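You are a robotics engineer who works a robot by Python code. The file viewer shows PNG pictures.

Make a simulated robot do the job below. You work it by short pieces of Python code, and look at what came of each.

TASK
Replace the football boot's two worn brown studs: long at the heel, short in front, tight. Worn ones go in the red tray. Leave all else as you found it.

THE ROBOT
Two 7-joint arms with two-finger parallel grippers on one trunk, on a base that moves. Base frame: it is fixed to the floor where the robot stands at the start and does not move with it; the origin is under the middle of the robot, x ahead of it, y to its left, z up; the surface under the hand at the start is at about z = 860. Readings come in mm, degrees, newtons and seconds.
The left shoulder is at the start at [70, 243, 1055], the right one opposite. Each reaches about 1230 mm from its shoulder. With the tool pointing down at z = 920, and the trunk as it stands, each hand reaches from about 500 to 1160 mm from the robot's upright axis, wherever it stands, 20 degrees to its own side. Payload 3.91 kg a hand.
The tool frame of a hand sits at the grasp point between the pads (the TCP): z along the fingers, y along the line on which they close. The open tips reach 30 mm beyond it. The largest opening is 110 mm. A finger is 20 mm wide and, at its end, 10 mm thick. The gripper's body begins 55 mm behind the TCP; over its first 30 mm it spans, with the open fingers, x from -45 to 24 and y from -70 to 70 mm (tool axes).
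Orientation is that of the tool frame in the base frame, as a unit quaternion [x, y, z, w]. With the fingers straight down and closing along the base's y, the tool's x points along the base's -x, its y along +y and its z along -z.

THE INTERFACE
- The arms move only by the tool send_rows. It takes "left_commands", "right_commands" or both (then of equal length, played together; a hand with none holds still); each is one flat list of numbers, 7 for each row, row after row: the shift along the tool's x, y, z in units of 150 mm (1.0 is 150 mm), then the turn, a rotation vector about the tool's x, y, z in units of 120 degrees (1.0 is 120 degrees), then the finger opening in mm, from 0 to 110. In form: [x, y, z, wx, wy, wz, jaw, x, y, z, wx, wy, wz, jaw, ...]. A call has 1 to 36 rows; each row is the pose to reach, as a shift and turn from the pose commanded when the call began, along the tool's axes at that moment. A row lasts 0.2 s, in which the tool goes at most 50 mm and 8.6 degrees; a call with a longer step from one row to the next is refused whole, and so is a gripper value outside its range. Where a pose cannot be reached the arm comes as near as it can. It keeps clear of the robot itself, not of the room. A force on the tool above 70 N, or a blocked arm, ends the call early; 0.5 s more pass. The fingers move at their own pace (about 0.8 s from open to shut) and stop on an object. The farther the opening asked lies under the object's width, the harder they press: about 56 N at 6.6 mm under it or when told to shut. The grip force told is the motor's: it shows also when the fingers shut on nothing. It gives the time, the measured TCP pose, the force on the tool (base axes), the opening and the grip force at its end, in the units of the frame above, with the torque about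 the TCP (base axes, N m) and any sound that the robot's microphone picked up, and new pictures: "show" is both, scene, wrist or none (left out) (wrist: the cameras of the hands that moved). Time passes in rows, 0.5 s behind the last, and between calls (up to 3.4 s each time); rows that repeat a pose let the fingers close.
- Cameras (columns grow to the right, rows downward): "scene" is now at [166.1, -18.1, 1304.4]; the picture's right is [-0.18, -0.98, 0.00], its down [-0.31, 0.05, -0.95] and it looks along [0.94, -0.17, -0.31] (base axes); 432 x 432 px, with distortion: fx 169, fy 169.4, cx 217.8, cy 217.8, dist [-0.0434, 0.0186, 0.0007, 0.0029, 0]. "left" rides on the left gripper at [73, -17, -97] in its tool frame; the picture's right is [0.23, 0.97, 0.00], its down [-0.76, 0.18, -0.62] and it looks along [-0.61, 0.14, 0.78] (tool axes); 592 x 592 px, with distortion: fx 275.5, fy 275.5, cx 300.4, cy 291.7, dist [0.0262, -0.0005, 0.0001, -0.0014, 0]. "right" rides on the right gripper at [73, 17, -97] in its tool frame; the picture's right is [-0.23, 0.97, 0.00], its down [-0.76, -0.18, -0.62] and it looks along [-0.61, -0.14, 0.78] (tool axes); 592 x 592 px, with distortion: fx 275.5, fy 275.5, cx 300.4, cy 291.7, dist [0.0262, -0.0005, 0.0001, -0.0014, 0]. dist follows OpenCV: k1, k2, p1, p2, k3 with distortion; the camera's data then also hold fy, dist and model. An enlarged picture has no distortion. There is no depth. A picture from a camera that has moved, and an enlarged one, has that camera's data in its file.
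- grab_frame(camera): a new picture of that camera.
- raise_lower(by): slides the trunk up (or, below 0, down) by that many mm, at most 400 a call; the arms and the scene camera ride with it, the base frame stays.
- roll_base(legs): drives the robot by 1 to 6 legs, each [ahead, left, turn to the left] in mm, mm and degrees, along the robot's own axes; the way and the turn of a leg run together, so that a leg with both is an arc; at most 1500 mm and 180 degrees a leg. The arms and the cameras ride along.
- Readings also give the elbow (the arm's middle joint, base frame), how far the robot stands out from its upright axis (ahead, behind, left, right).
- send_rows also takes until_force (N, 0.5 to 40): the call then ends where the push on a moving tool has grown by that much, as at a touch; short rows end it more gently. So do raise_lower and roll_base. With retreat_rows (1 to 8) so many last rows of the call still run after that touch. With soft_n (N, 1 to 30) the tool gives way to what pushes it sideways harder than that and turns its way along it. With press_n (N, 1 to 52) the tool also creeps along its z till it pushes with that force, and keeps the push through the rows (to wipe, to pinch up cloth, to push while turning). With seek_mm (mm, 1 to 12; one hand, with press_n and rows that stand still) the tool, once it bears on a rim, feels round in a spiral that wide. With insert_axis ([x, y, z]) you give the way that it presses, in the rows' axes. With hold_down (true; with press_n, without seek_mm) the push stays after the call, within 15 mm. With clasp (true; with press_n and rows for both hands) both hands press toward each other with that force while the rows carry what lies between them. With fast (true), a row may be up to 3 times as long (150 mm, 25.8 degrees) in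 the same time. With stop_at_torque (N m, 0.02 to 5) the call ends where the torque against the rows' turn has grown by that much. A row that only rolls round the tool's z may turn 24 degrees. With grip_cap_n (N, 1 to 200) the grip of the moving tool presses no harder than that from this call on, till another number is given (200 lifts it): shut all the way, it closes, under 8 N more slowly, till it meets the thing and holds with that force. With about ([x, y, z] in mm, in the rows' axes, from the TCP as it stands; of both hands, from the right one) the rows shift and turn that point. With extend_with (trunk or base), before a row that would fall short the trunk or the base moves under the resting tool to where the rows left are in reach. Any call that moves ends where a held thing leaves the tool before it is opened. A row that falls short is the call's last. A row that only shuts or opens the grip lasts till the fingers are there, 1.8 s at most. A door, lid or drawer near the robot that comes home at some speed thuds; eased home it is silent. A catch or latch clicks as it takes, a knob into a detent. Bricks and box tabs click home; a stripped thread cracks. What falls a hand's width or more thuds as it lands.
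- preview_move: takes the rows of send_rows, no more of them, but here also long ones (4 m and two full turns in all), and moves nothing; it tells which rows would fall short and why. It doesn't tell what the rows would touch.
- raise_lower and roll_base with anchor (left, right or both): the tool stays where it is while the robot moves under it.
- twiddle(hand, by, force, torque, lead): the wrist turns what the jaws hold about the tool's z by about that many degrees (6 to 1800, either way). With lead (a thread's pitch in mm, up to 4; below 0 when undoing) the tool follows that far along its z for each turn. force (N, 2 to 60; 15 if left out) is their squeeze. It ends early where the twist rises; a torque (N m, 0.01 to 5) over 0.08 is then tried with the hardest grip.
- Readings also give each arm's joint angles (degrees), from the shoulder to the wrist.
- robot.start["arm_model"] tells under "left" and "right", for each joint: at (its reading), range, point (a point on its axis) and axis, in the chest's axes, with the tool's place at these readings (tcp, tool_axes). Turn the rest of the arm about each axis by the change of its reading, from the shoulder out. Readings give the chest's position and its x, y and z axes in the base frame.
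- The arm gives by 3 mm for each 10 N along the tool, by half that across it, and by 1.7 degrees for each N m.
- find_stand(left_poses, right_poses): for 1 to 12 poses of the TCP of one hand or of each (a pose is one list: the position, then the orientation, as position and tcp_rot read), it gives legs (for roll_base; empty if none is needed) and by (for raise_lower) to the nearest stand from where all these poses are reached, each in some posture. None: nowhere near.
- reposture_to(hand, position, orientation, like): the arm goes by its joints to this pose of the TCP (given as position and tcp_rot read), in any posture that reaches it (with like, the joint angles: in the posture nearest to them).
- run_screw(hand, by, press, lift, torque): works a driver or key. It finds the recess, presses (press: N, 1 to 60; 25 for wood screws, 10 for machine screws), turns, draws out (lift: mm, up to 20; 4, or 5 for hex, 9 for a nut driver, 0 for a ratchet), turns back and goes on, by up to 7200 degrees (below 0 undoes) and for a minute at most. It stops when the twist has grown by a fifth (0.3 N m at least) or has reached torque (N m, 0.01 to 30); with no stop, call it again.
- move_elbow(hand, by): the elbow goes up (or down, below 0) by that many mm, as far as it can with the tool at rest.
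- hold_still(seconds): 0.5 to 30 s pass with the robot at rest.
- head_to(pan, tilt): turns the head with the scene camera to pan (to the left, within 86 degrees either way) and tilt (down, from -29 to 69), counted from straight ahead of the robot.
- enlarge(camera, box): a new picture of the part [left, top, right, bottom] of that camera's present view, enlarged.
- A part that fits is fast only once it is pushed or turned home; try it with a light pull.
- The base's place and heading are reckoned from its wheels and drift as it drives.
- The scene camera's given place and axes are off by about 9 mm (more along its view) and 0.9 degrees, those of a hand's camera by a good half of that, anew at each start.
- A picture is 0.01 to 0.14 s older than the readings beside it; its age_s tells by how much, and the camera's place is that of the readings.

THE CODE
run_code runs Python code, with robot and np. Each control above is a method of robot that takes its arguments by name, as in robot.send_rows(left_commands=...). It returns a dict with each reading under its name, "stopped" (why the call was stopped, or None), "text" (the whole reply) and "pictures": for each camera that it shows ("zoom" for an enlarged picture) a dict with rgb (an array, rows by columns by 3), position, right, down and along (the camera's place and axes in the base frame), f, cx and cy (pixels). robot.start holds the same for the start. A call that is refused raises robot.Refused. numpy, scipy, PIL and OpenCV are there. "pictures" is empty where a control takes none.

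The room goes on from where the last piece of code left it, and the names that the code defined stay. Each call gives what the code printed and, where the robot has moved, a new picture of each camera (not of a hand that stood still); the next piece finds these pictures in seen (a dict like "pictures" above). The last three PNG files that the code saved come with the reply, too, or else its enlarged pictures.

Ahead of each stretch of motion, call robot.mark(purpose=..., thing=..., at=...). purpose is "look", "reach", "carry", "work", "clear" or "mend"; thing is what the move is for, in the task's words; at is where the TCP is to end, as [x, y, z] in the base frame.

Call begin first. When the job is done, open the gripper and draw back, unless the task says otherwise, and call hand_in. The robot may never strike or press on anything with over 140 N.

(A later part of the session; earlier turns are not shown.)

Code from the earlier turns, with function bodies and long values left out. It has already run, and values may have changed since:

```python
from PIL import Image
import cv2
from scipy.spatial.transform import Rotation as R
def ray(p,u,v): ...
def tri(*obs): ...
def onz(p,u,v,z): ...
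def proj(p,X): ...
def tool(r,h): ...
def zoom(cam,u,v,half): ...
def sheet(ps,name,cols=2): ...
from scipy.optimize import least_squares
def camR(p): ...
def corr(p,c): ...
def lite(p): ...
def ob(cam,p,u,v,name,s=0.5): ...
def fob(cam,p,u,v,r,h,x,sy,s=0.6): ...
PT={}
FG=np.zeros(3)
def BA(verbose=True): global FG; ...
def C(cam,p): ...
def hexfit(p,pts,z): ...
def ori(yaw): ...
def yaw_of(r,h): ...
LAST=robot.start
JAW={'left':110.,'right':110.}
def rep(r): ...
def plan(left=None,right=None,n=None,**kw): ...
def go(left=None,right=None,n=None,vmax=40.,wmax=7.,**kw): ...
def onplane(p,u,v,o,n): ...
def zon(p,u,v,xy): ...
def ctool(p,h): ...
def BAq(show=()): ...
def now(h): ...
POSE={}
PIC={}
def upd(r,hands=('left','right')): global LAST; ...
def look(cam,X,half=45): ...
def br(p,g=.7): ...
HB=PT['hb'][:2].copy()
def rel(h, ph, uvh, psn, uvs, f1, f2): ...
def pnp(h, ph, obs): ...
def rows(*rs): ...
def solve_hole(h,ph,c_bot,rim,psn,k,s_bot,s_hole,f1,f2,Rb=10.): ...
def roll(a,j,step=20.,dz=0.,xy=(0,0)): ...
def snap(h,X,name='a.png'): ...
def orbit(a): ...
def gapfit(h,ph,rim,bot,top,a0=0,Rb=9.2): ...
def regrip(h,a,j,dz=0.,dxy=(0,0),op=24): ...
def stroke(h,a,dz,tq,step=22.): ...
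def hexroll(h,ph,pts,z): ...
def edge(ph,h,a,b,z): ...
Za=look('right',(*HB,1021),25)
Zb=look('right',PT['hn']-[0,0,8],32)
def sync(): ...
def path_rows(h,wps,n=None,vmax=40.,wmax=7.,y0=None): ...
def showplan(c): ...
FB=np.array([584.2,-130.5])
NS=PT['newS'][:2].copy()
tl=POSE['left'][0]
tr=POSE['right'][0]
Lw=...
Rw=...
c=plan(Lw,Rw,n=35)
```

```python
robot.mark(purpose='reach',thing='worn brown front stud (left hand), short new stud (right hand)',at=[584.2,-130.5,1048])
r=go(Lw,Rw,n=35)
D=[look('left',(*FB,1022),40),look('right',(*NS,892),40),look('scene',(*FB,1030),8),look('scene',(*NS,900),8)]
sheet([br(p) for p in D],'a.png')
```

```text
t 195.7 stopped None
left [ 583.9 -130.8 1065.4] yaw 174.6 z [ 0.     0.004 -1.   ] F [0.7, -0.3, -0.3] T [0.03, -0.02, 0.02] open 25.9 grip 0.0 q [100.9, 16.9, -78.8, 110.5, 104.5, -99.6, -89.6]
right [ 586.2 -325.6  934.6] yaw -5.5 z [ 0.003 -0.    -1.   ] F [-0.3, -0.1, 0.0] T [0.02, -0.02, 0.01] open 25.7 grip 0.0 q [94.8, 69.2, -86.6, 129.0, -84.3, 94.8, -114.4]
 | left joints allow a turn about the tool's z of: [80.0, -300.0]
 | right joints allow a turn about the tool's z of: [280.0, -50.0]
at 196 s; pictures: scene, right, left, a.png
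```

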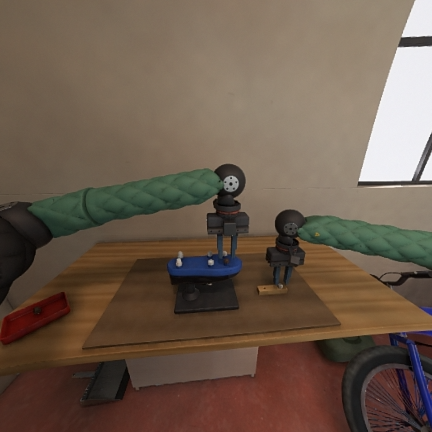

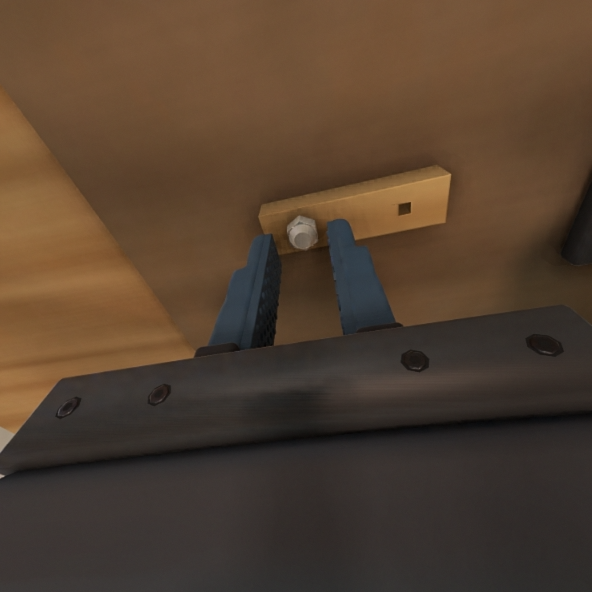

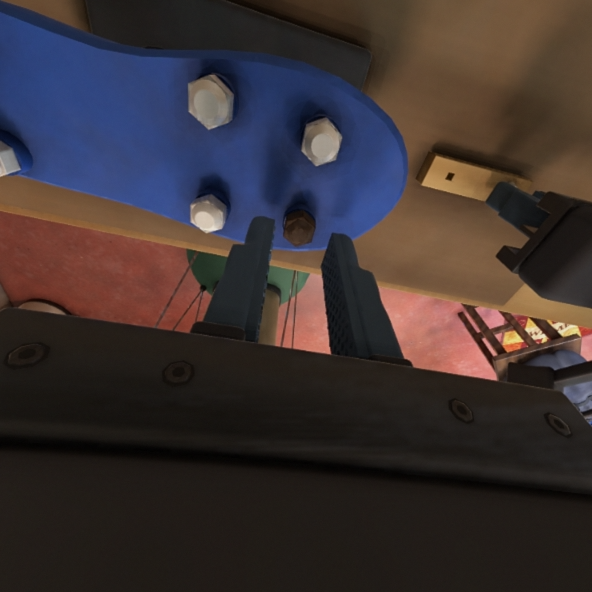

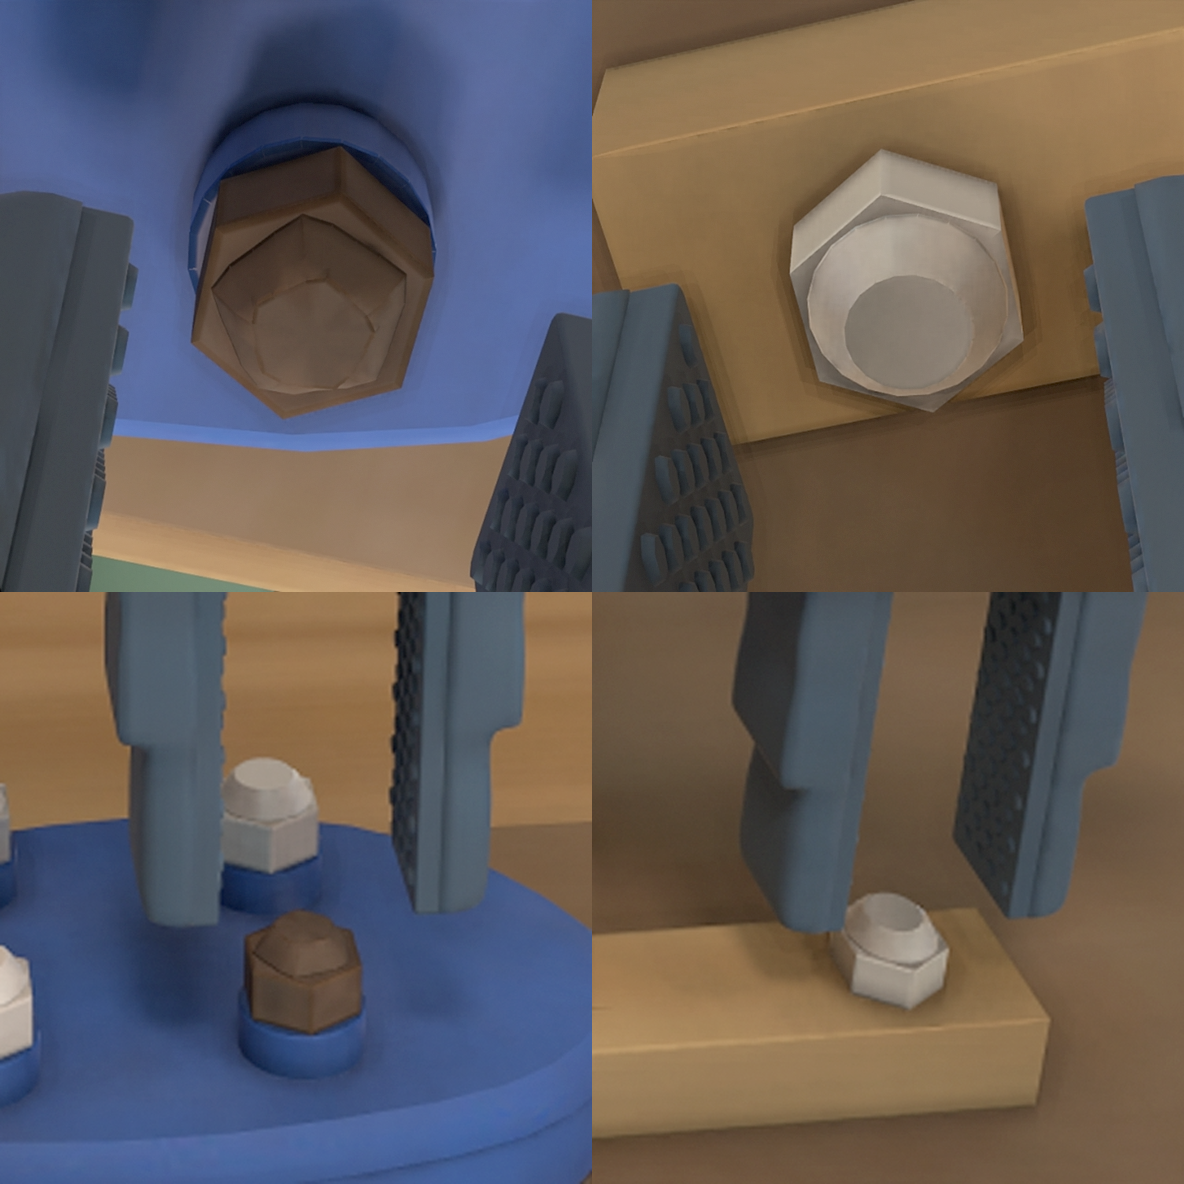

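```python
def rel2(h,ph,cs,psn,near,uvs,f1,f2):
    t,M=ctool(ph,h);pc=C(h,ph);sc=C('scene',psn);k=432/592;sx=1 if near==0 else -1
    mid=proj(sc,t+M@[sx*(10+FG[0]),0,30+FG[2]]);tgt=mid+(np.array(uvs)-(np.array(f1)+np.array(f2))/2)*k
    cor=lambda x,a:t+M@(x[:3]+[x[4]*np.cos(np.radians(a+x[3])),x[4]*np.sin(np.radians(a+x[3])),0])
    f=lambda x:np.r_[np.concatenate([(proj(pc,cor(x,a))-[u,v])/pc['f']*150 for a,u,v in cs]),(proj(sc,cor(x,near))-tgt)/sc['f']*550]
    so=least_squares(f,[0,0,40,0,9.2]);print(h,'hex top centre',so.x[:3].round(2),'roll',so.x[3].round(1),'R',so.x[4].round(2),'res',np.abs(so.fun).max().round(2),'base',(POSE[h][0]+POSE[h][1]@so.x[:3]).round(1));return so.x
xl=rel2('left',D[0],[(0,341,193),(60,433,275),(120,402,387),(180,285,419),(240,191,341),(300,215,228)],D[2],180,(315,395),(218,332),(417,320))
xr=rel2('right',D[1],[(0,291,196),(60,410,229),(120,431,338),(180,341,412),(240,226,380),(300,198,272)],D[3],0,(324,376),(252,339),(418,326))
```

```text
left hex top centre [ 0.32 -0.2  41.78] roll -0.6 R 8.97 res 0.22 base [ 584.3 -130.5 1023.6]
right hex top centre [-0.12 -0.13 39.51] roll 0.5 R 8.93 res 0.17 base [ 586.4 -325.8  895.1]
at 196 s; pictures: none, as the robot has not moved
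```

```python
Lr=[(0.3,-0.2,17.8*s,0,24) for s in(.25,.65,.92,1)]+[(0.3,-0.2,17.8,0,0)]
Rr=[(-0.2,-0.1,15.1*s,0,24) for s in(.25,.65,.92,1)]+[(-0.2,-0.1,15.1,0,11)]
r=upd(robot.send_rows(left_commands=rows(*Lr),right_commands=rows(*Rr)));JAW.update(left=0,right=11)
D=[look('left',(*FB,1022),40),look('right',(*NS,892),40),look('scene',(*FB,1025),8),look('scene',(*NS,895),8)]
sheet([br(p) for p in D],'a.png');DS=D
```

```text
t 197.5 stopped None
left [ 583.5 -129.7 1047.3] yaw 174.5 z [-0.003 -0.002 -1.   ] F [0.1, -1.6, 0.4] T [-0.05, 0.03, 0.0] open 16.2 grip 55.3 q [99.6, 17.2, -79.4, 111.3, 103.2, -98.7, -89.5]
right [ 588.2 -327.   921.4] yaw -5.5 z [-0.003  0.005 -1.   ] F [-0.1, -0.7, 0.5] T [-0.02, 0.04, 0.03] open 16.3 grip 41.4 q [93.6, 69.3, -87.0, 128.9, -85.4, 93.8, -114.7]
 | left joints allow a turn about the tool's z of: [80.0, -300.0]
 | right joints allow a turn about the tool's z of: [280.0, -50.0]
at 198 s; pictures: scene, right, left, a.png
```

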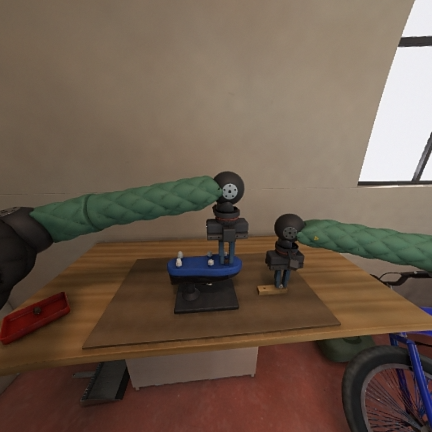

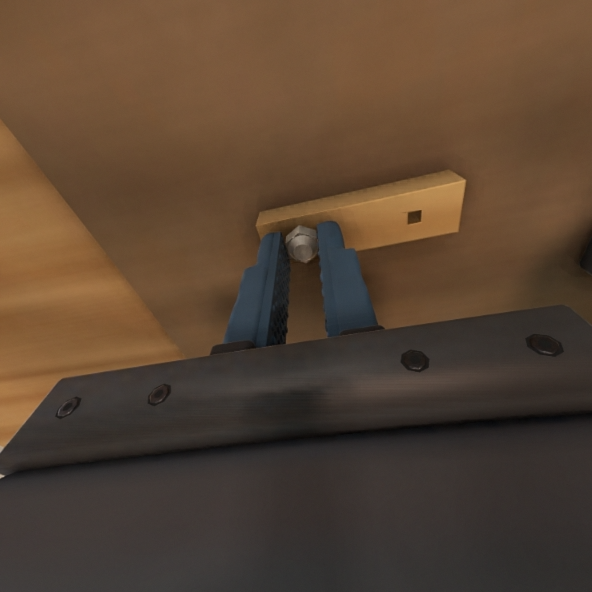

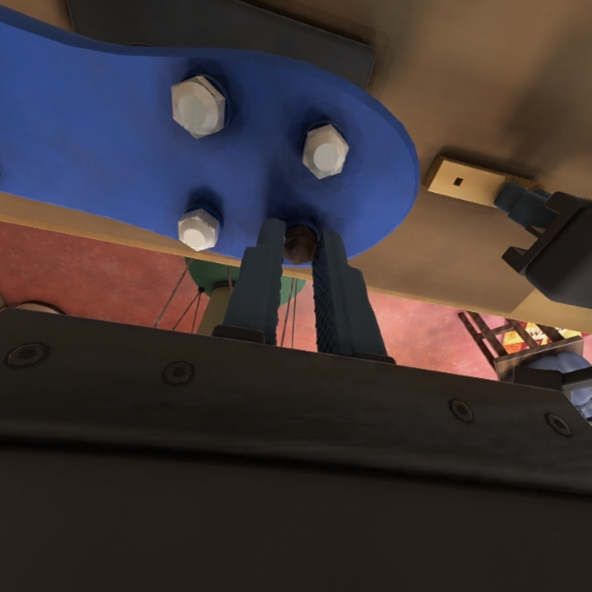

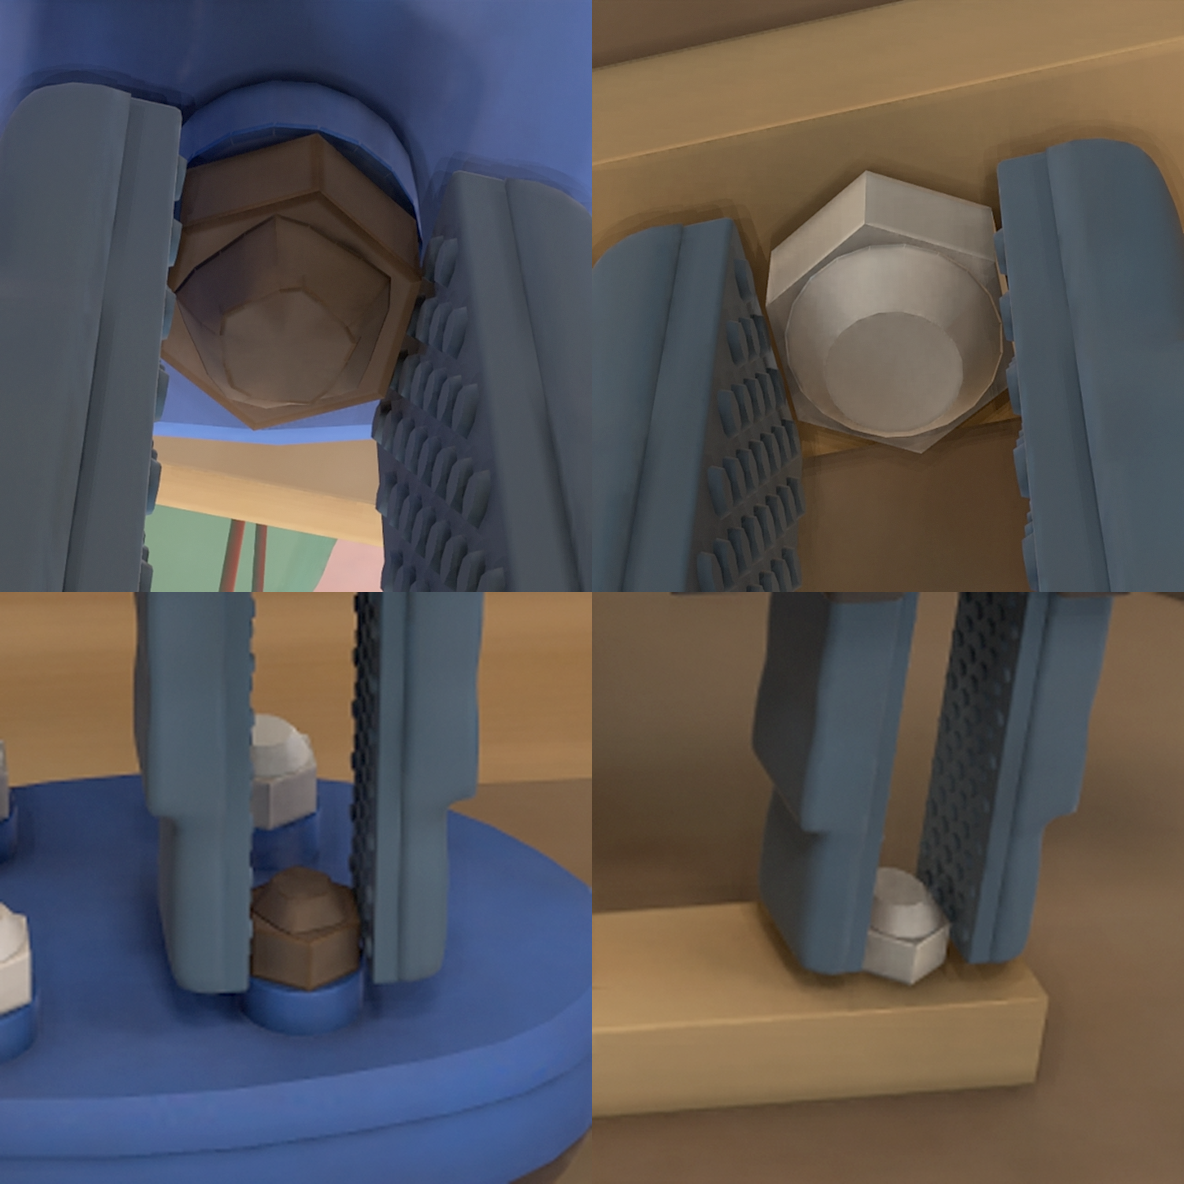

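```python
robot.mark(purpose='work',thing='unscrew the worn brown front stud',at=[*FB,1051])
ang=[3,8,15,25]+list(np.linspace(42,260,12))+[270]
r=upd(robot.send_rows(left_commands=rows(*[(0,0,-0.8*a/360,-a,0) for a in ang]),stop_at_torque=1.2),('left',))
D=[look('left',(*FB,1022),40),robot.enlarge(camera='scene',box=[160,230,260,330])['pictures']['zoom']];sheet([br(p) for p in D],'a.png')
```

```text
t 201.3 stopped None
left [ 584.1 -130.6 1047.6] yaw 84.8 z [ 0.001  0.005 -1.   ] F [-1.5, 1.8, 3.4] T [0.03, 0.03, -0.01] open 16.2 grip 56.5 q [127.6, 15.2, -108.2, 111.0, 122.1, -72.6, 169.6]
 | left joints allow a turn about the tool's z of: [350.0, -30.0]
at 201 s; pictures: scene, left, a.png
```

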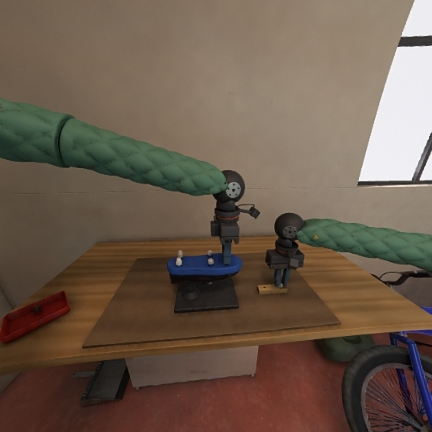

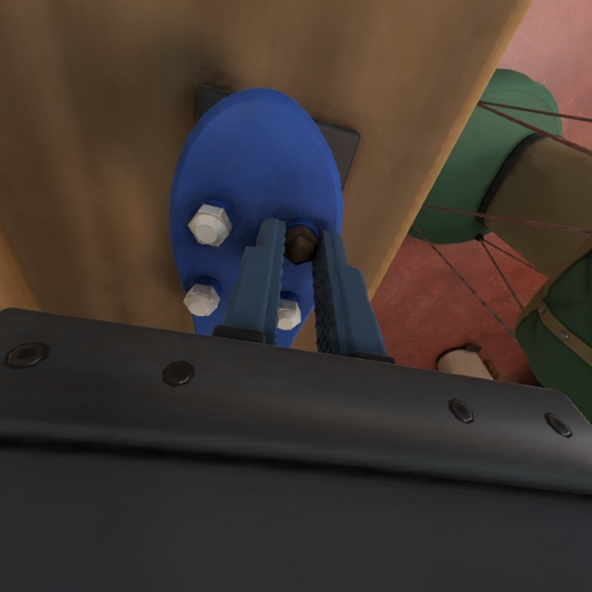

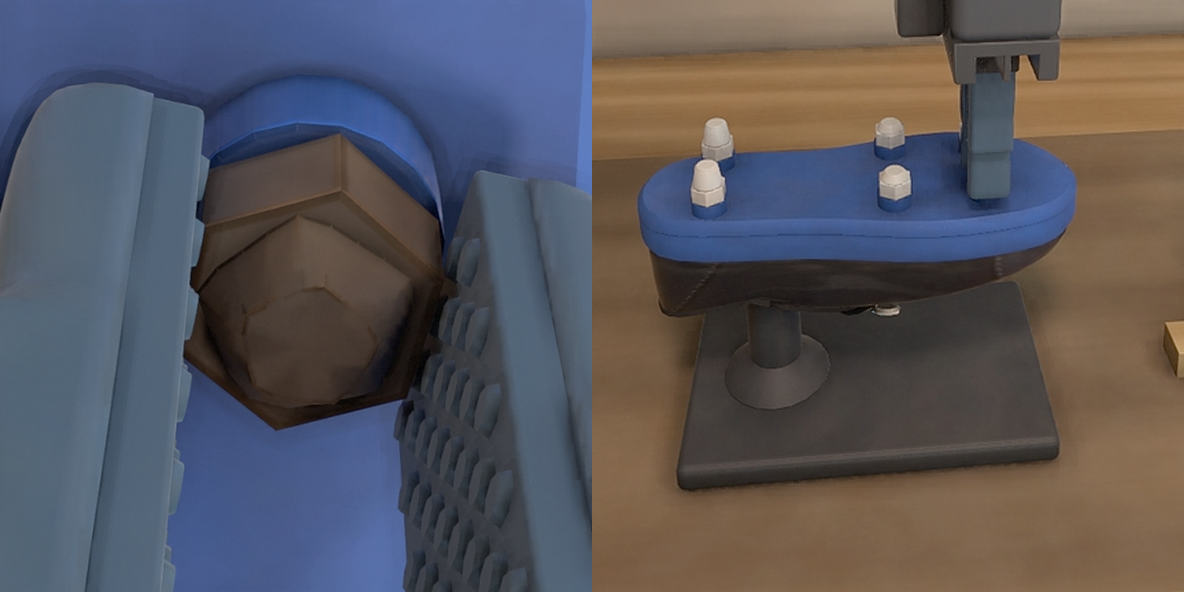

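```python
ims=[]
for i in range(3):
    regrip('left',300,11.5,dz=-0.3 if i==0 else 0)
    r=upd(stroke('left',-300,-0.67,0.5),('left',))
    ims.append(br(look('left',(*FB,1023),40)))
    if r['stopped']: break
sheet(ims,'a.png',3)
```

```text
t 210.0 stopped None
left [ 584.9 -131.  1049.2] yaw 84.6 z [-0.004 -0.001 -1.   ] F [-1.8, -0.5, 1.4] T [0.01, 0.0, -0.04] open 16.7 grip 34.3 q [130.7, 14.3, -111.5, 110.9, 125.2, -69.6, 167.1]
 | left joints allow a turn about the tool's z of: [350.0, -30.0]
t 218.5 stopped None
left [ 584.2 -130.2 1049.9] yaw 84.7 z [-0.001  0.    -1.   ] F [-2.3, -0.4, 1.2] T [-0.01, 0.04, -0.01] open 16.7 grip 33.9 q [130.2, 14.5, -110.9, 110.9, 124.7, -70.1, 167.6]
 | left joints allow a turn about the tool's z of: [350.0, -30.0]
t 226.9 stopped None
left [ 583.9 -131.2 1050.3] yaw 84.5 z [ 0.006 -0.004 -1.   ] F [2.6, -3.0, 0.4] T [-0.07, -0.11, 0.0] open 16.7 grip 34.2 q [129.8, 14.9, -110.2, 111.2, 123.8, -70.4, 168.1]
 | left joints allow a turn about the tool's z of: [350.0, -30.0]
at 227 s; pictures: scene, a.png
```

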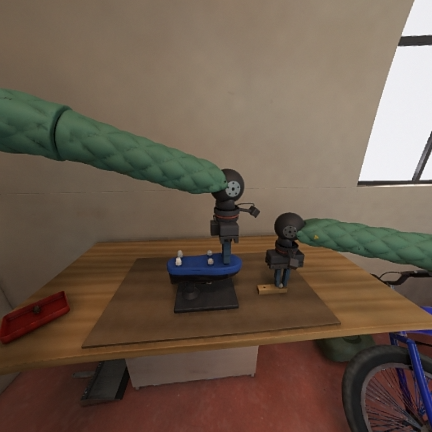

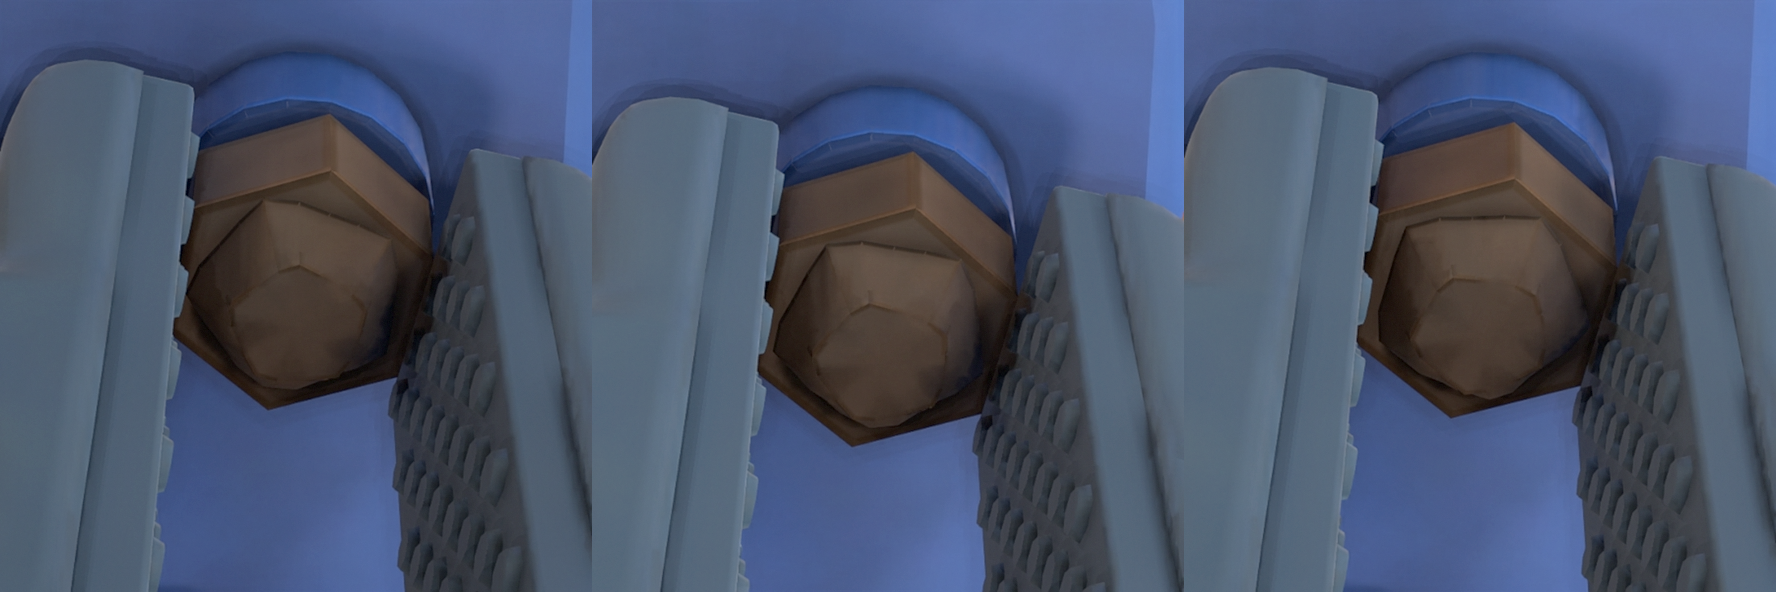

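```python
regrip('left',300,11.,dz=0)
r=upd(stroke('left',-305,-1.2,0.5),('left',))
r=upd(robot.send_rows(left_commands=rows(*[(0,0,-z,0,11) for z in(1,2.2,3.6,5,7,9)]),until_force=6),('left',))
D=[look('left',(*FB,1028),40),look('scene',(*FB,1025),8)];sheet([br(p) for p in D],'a.png')
```

```text
t 235.2 stopped None
left [ 584.3 -130.2 1052.3] yaw 89.5 z [-0.002  0.005 -1.   ] F [0.5, 0.8, 0.2] T [0.02, 0.03, 0.0] open 16.2 grip 41.0 q [129.9, 14.5, -110.3, 110.7, 124.5, -71.0, 172.6]
 | left joints allow a turn about the tool's z of: [350.0, -30.0]
t 236.9 stopped None
left [ 584.4 -130.3 1060. ] yaw 89.3 z [-0.001  0.006 -1.   ] F [0.4, 0.6, -0.3] T [-0.01, -0.04, 0.0] open 16.2 grip 40.5 q [130.2, 14.7, -109.8, 110.5, 124.9, -71.7, 172.3]
 | left joints allow a turn about the tool's z of: [350.0, -30.0]
at 237 s; pictures: scene, left, a.png
```

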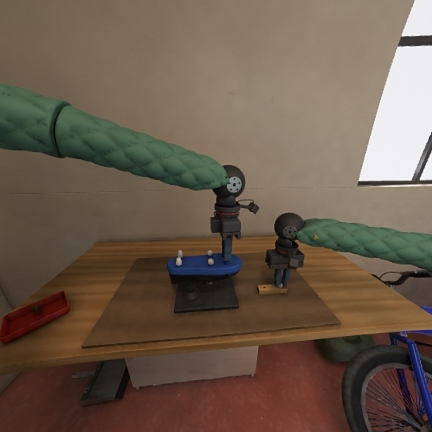

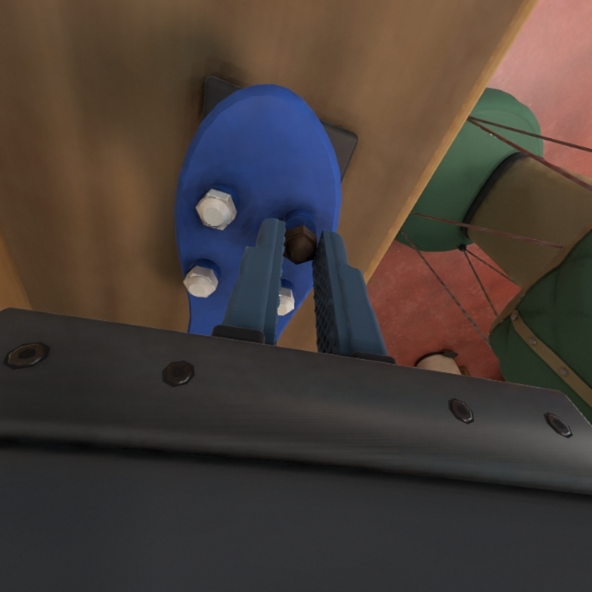

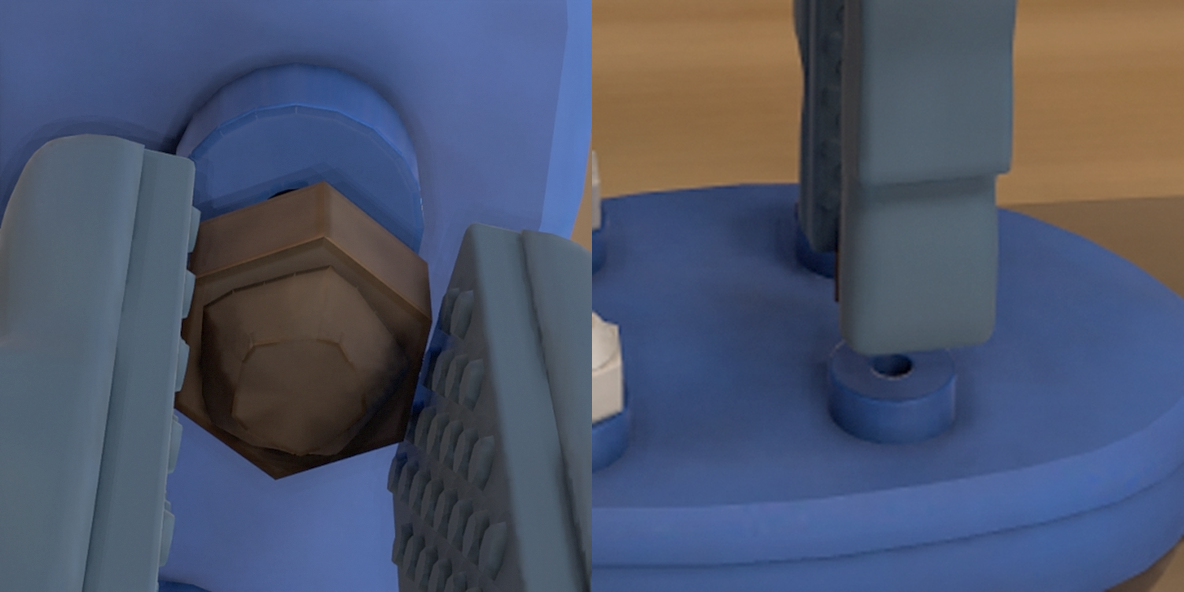

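```python
tl=POSE['left'][0];tr=POSE['right'][0];FB=np.array([584.3,-130.5])
Lw=[((tl[0],tl[1]+6,1082),87,11),((600,90,1094),68,11),((619,370,1000),40,11),((622,415,925),35,11),((622,415,903),35,11)]
Rw=[((tr[0],tr[1],945),-5.5,11),((587,-318,1030),-5.5,11),((586,-235,1083),-5.5,11),((584.8,-145,1076),-5.5,11),((FB[0]+0.6,FB[1],1061),-5.5,11)]
c=plan(Lw,Rw,n=27);showplan(c);pv=robot.preview_move(**c)['text'];print(pv)
T=look('scene',(631,440,870),35);Image.fromarray(br(T)).save('b.png')
```

```text
left [[584, -129, 1069, 1], [584, -124, 1082, 2], [585, -113, 1085, 4], [586, -94, 1088, 7], [588, -69, 1090, 9], [590, -41, 1091, 11], [592, -10, 1093, 14], [595, 22, 1093, 16], [597, 53, 1094, 18], [599, 82, 1094, 21], [601, 108, 1094, 23], [603, 134, 1091, 26], [605, 162, 1087, 28], [607, 190, 1081, 31], [609, 217, 1074, 34], [611, 244, 1065, 36], [612, 271, 1055, 39], [614, 296, 1044, 42], [616, 319, 1033, 44], [617, 341, 1020, 46], [618, 360, 1007, 48], [620, 378, 993, 50], [621, 396, 972, 52], [622, 410, 947, 54], [622, 415, 926, 54], [622, 415, 911, 54], [622, 415, 903, 54]] step 31.9 2.7
right [[588, -326, 924, 0], [588, -326, 932, 0], [588, -326, 943, 0], [588, -326, 956, 0], [588, -326, 970, 0], [588, -325, 985, 0], [588, -323, 998, 0], [587, -321, 1011, 0], [587, -320, 1023, 0], [587, -317, 1033, 0], [587, -312, 1042, 0], [587, -303, 1052, 0], [587, -291, 1061, 0], [586, -278, 1069, 0], [586, -265, 1076, 0], [586, -251, 1081, 0], [586, -238, 1083, 0], [586, -225, 1083, 0], [586, -212, 1083, 0], [585, -198, 1082, 0], [585, -184, 1081, 0], [585, -170, 1080, 0], [585, -158, 1078, 0], [585, -146, 1076, 0], [585, -138, 1071, 0], [585, -133, 1064, 0], [585, -131, 1061, 0]] step 15.4 0.0
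every row is in reach
at 237 s; pictures: scene, b.png
```

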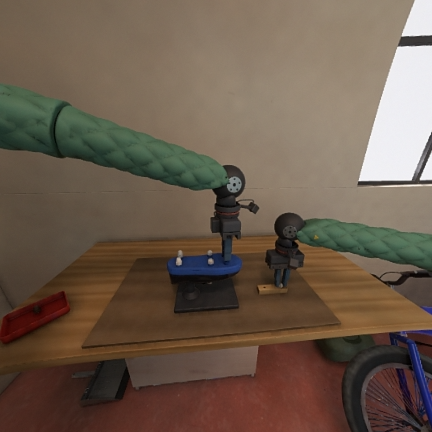

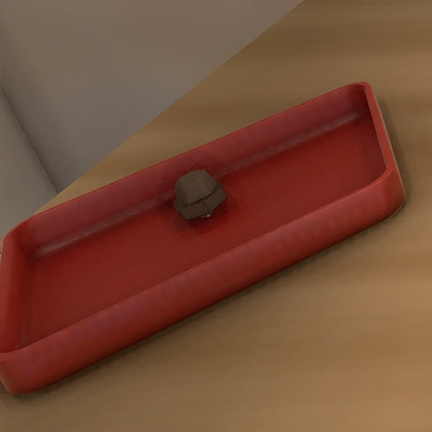

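```python
Lw[-1]=((622,415,910),35,11)
robot.mark(purpose='carry',thing='worn front stud to the red tray (left), short new stud to the front socket (right)',at=[622,415,903])
r=go(Lw,Rw,n=27)
D=[look('right',(*FB,1022),40),look('scene',(*FB,1022),6),look('left',(622,415,875),70),look('scene',(622,415,875),25)]
sheet([br(p) for p in D],'a.png')
Image.fromarray(cv2.resize(br(D[1])[108:324,108:324],(864,864),interpolation=cv2.INTER_CUBIC)).save('b.png')
```

```text
t 243.3 stopped None
left [620.7 414.8 907.8] yaw 35.1 z [-0.003 -0.003 -1.   ] F [0.8, 0.7, -0.2] T [0.02, -0.02, 0.0] open 16.2 grip 40.6 q [120.9, 72.8, -120.2, 122.0, 97.0, -84.8, 81.7]
right [ 584.1 -130.6 1060.3] yaw -5.4 z [ 0.005  0.    -1.   ] F [-0.4, 0.3, 0.3] T [-0.01, 0.03, 0.03] open 16.3 grip 41.0 q [103.8, 46.5, -81.4, 124.5, -72.2, 99.3, -94.3]
 | left joints allow a turn about the tool's z of: [250.0, -90.0]
 | right joints allow a turn about the tool's z of: [290.0, -80.0]
at 243 s; pictures: scene, right, left, a.png, b.png
```

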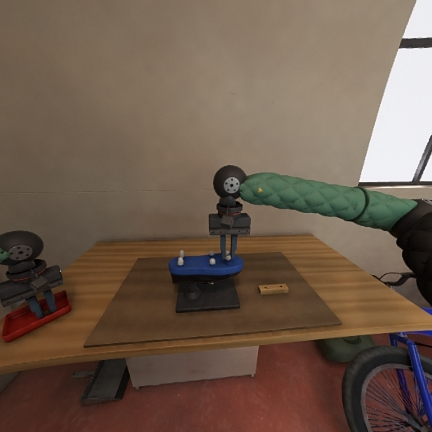

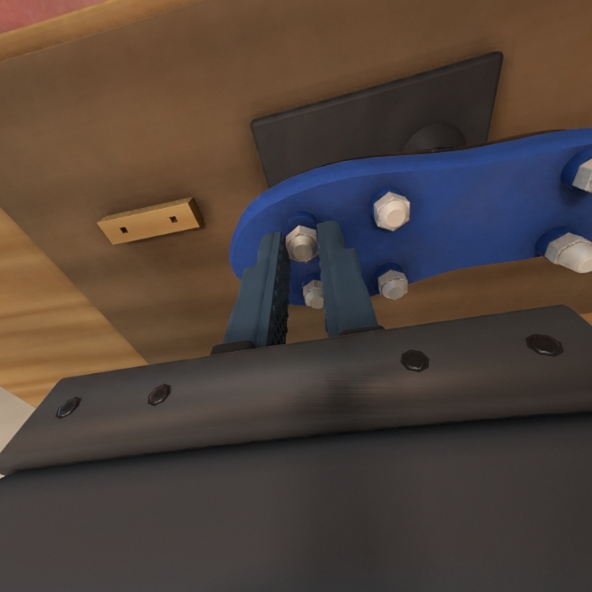

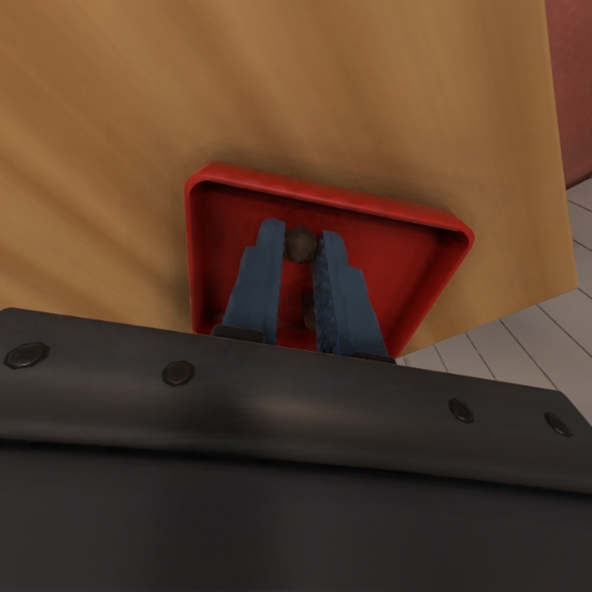

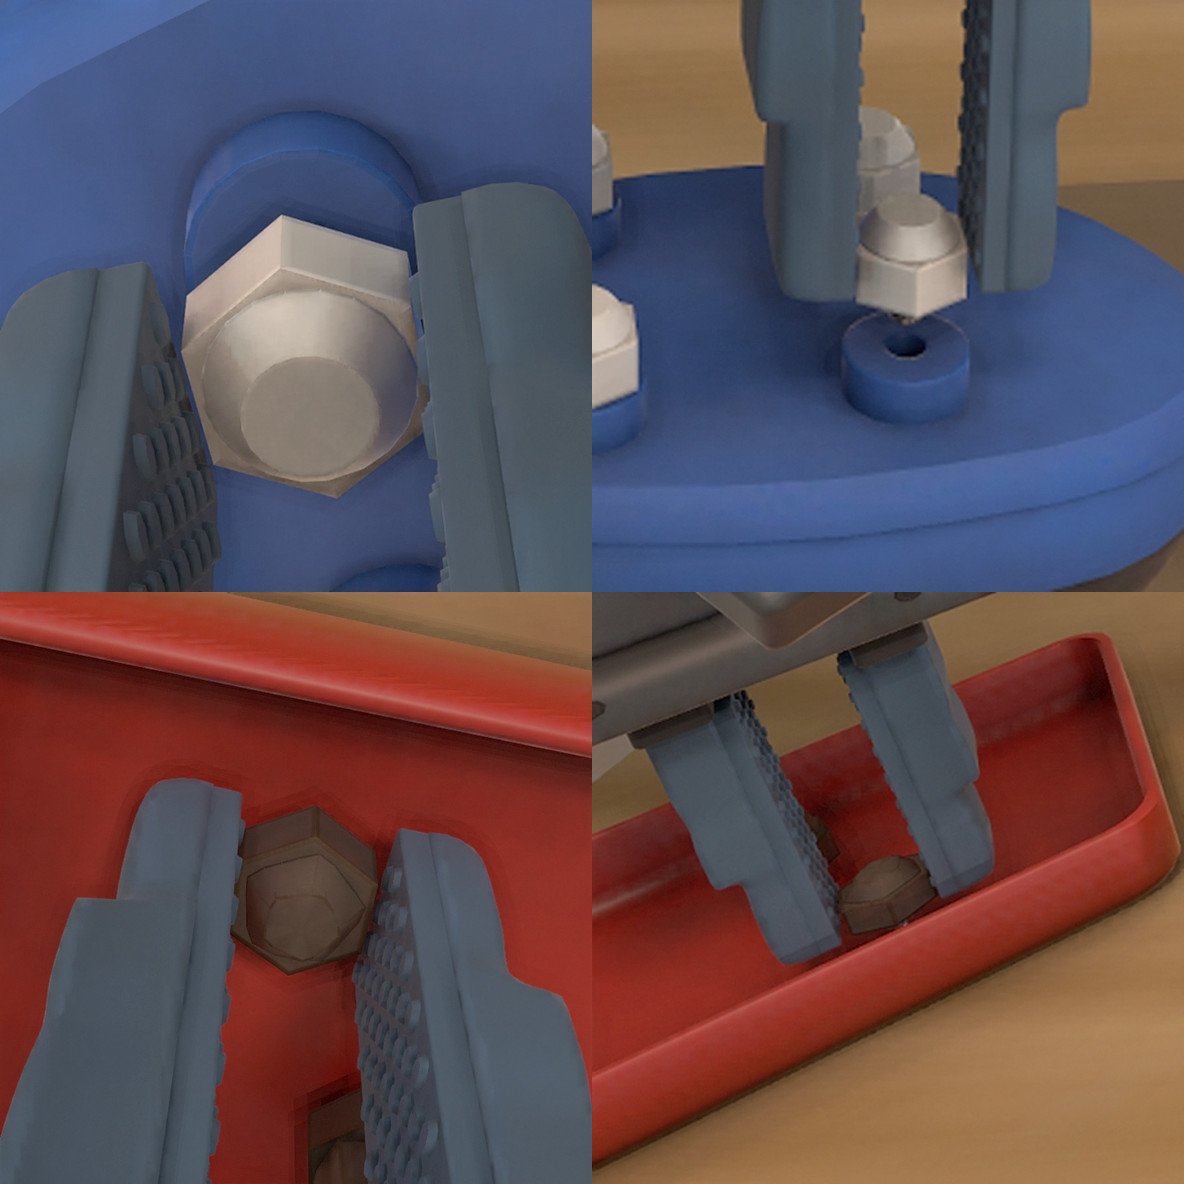

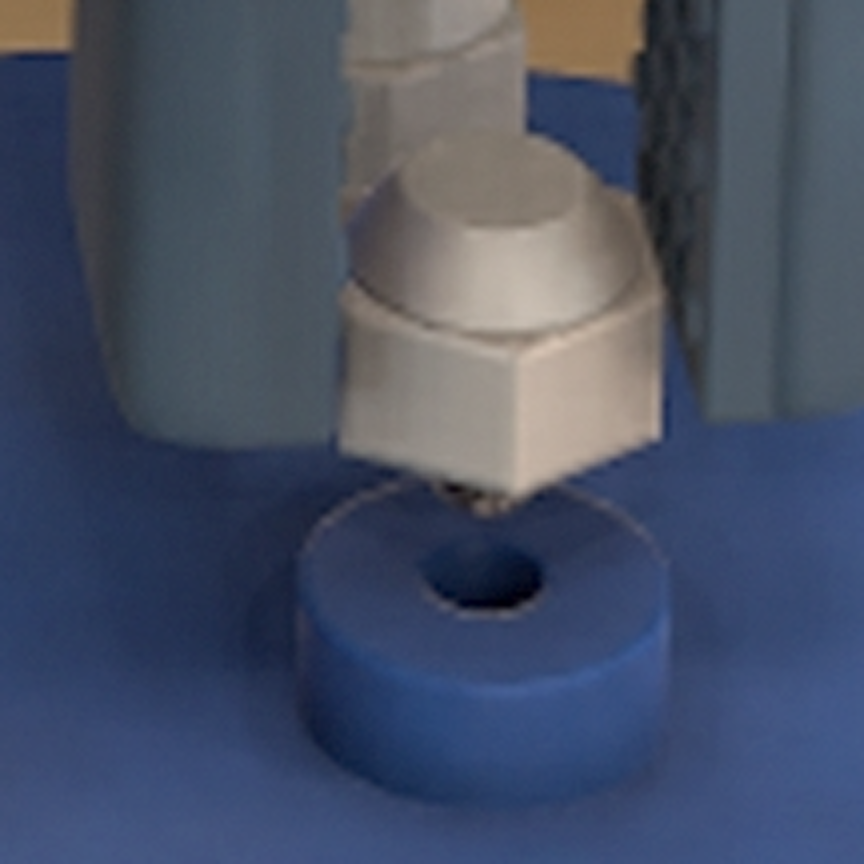

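```python
q=lambda u,v:(108+u/4,108+v/4)
xs=solve_hole('right',D[0],(282,214),[(193,222),(215,185),(255,157),(298,148),(345,156),(385,180),(410,210)],D[1],1.,q(515,500),q(483,577),q(333,442),q(706,423),Rb=9.0)
```

```text
stud hex-bottom centre [ 0.13  0.04 33.9 ] hole [ 0.88 -0.21 43.83] Rb 8.76 res [-0.    0.   -0.    0.    0.29  0.    0.01  0.08  0.11  0.04 -0.08 -0.15
 -0.07 -0.12] hole base [ 584.2 -130.  1016.9]
at 243 s; pictures: none, as the robot has not moved
```

```python
robot.mark(purpose='clear',thing='worn front stud in the red tray (left); the right sets the short new stud in its socket',at=[620,415,1010])
Lr=[(0,0,3,0,11),(0,0,5,0,11),(0,0,5,0,11),(0,0,5,0,28),(0,0,5,0,28),(0,0,5,0,28)]+[(0,0,-z,0,j) for z,j in((5,28),(25,28),(50,36),(75,48),(93,58),(100,60))]
Rr=[(0.5*min(1,s*3),-0.1*min(1,s*3),3.2*s,0,11) for s in np.arange(1,13)/12]
r=upd(robot.send_rows(left_commands=rows(*Lr),right_commands=rows(*Rr)));JAW['left']=60
G=look('scene',(*FB,1022),6)
robot.mark(purpose='work',thing='set the short new stud in the front socket and screw it in',at=[*FB,1049])
r=upd(robot.send_rows(right_commands=rows(*[(0,0,z,0,11) for z in np.arange(0.6,6.1,0.6)]),until_force=4),('right',))
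D=[look('right',(*FB,1022),40),look('scene',(*FB,1022),6),look('left',(631,440,870),90)]
cr=lambda p:cv2.resize(br(p)[108:324,108:324],(592,592),interpolation=cv2.INTER_CUBIC)
sheet([cr(G),cr(D[1]),br(D[0]),br(D[2])],'a.png')
```

```text
t 246.8 stopped None
left [ 619.2  413.3 1008.3] yaw 35.2 z [ 0.003 -0.007 -1.   ] F [-0.1, -0.3, -0.2] T [0.02, -0.01, 0.02] open 60.3 grip 0.0 q [127.2, 72.1, -115.8, 120.2, 104.1, -92.5, 81.2]
right [ 583.4 -131.  1056.8] yaw -5.4 z [ 0.006  0.001 -1.   ] F [0.1, -1.0, -0.2] T [-0.02, -0.04, 0.01] open 16.3 grip 41.0 q [103.5, 46.7, -81.5, 124.9, -72.5, 99.1, -94.2]
 | left joints allow a turn about the tool's z of: [250.0, -90.0]
 | right joints allow a turn about the tool's z of: [290.0, -80.0]
t 249.1 stopped stopped in row 9 (right hand): the force on the tool changed by as much as was asked; the commanded pose now lies on the row's line, as far along as the tool got
right [ 583.  -130.5 1052.9] yaw -5.4 z [ 0.009  0.002 -1.   ] F [1.3, 3.2, -2.3] T [-0.07, -0.07, 0.03] open 16.2 grip 40.5 q [103.2, 46.8, -81.7, 125.2, -73.0, 98.9, -94.2]
 | right joints allow a turn about the tool's z of: [290.0, -80.0]
 | stopped in row 9 (right hand): the force on the tool changed by as much as was asked; the commanded pose now lies on the row's line, as far along as the tool got
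at 249 s; pictures: scene, right, left, a.png
```

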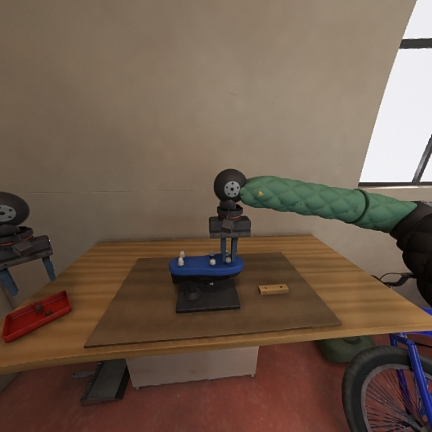

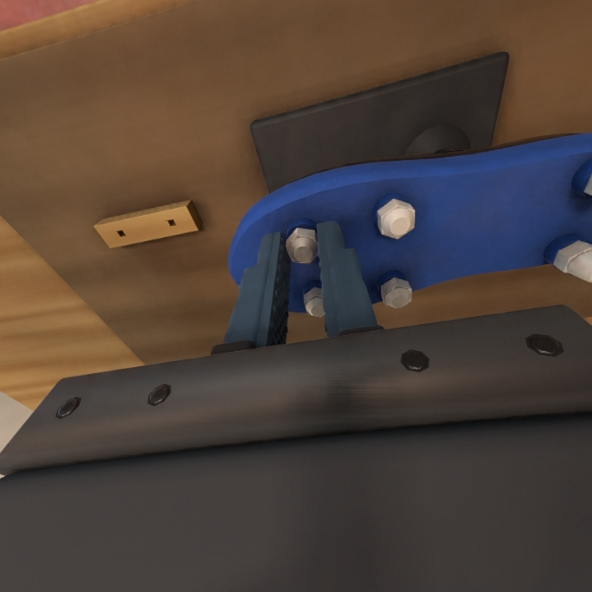

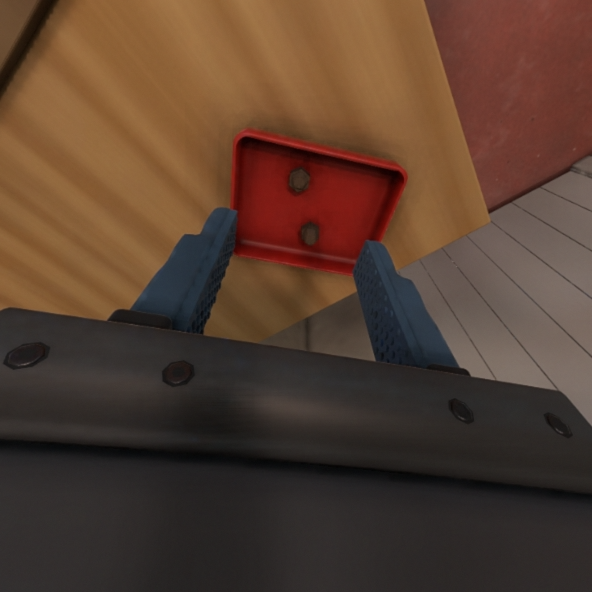

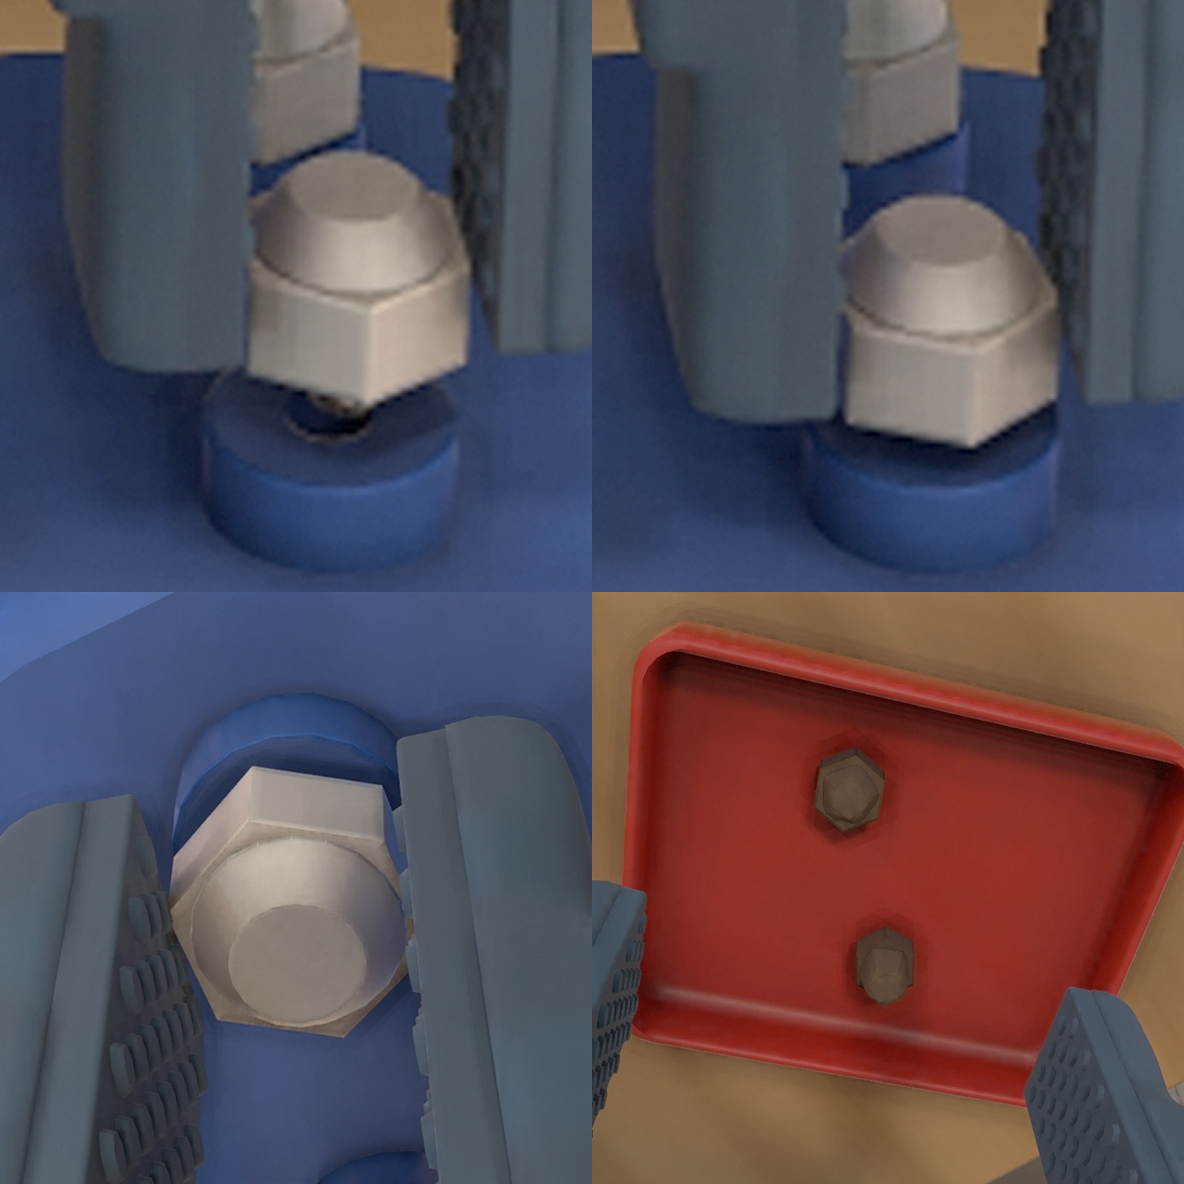

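```python
t,M=POSE['right'];d=M.T@np.array([0.25,0.5,0])
rs=[(d[0],d[1],0.9,0,11)]+[(d[0],d[1],0.9+x[2],x[3],11) for x in roll(240,11,18,dz=0.6)]
r=upd(robot.send_rows(right_commands=rows(*rs),stop_at_torque=0.2),('right',))
D=snap('right',(*FB,1022))
```

```text
t 252.8 stopped None
right [ 583.4 -130.1 1051.5] yaw 114.4 z [ 0.011  0.001 -1.   ] F [4.6, 1.6, 0.5] T [0.02, -0.16, 0.03] open 14.3 grip 30.7 q [123.1, 45.9, -104.7, 125.2, -66.9, 84.8, 141.0]
 | right joints allow a turn about the tool's z of: [50.0, -320.0]
at 253 s; pictures: scene, right, a.png
```

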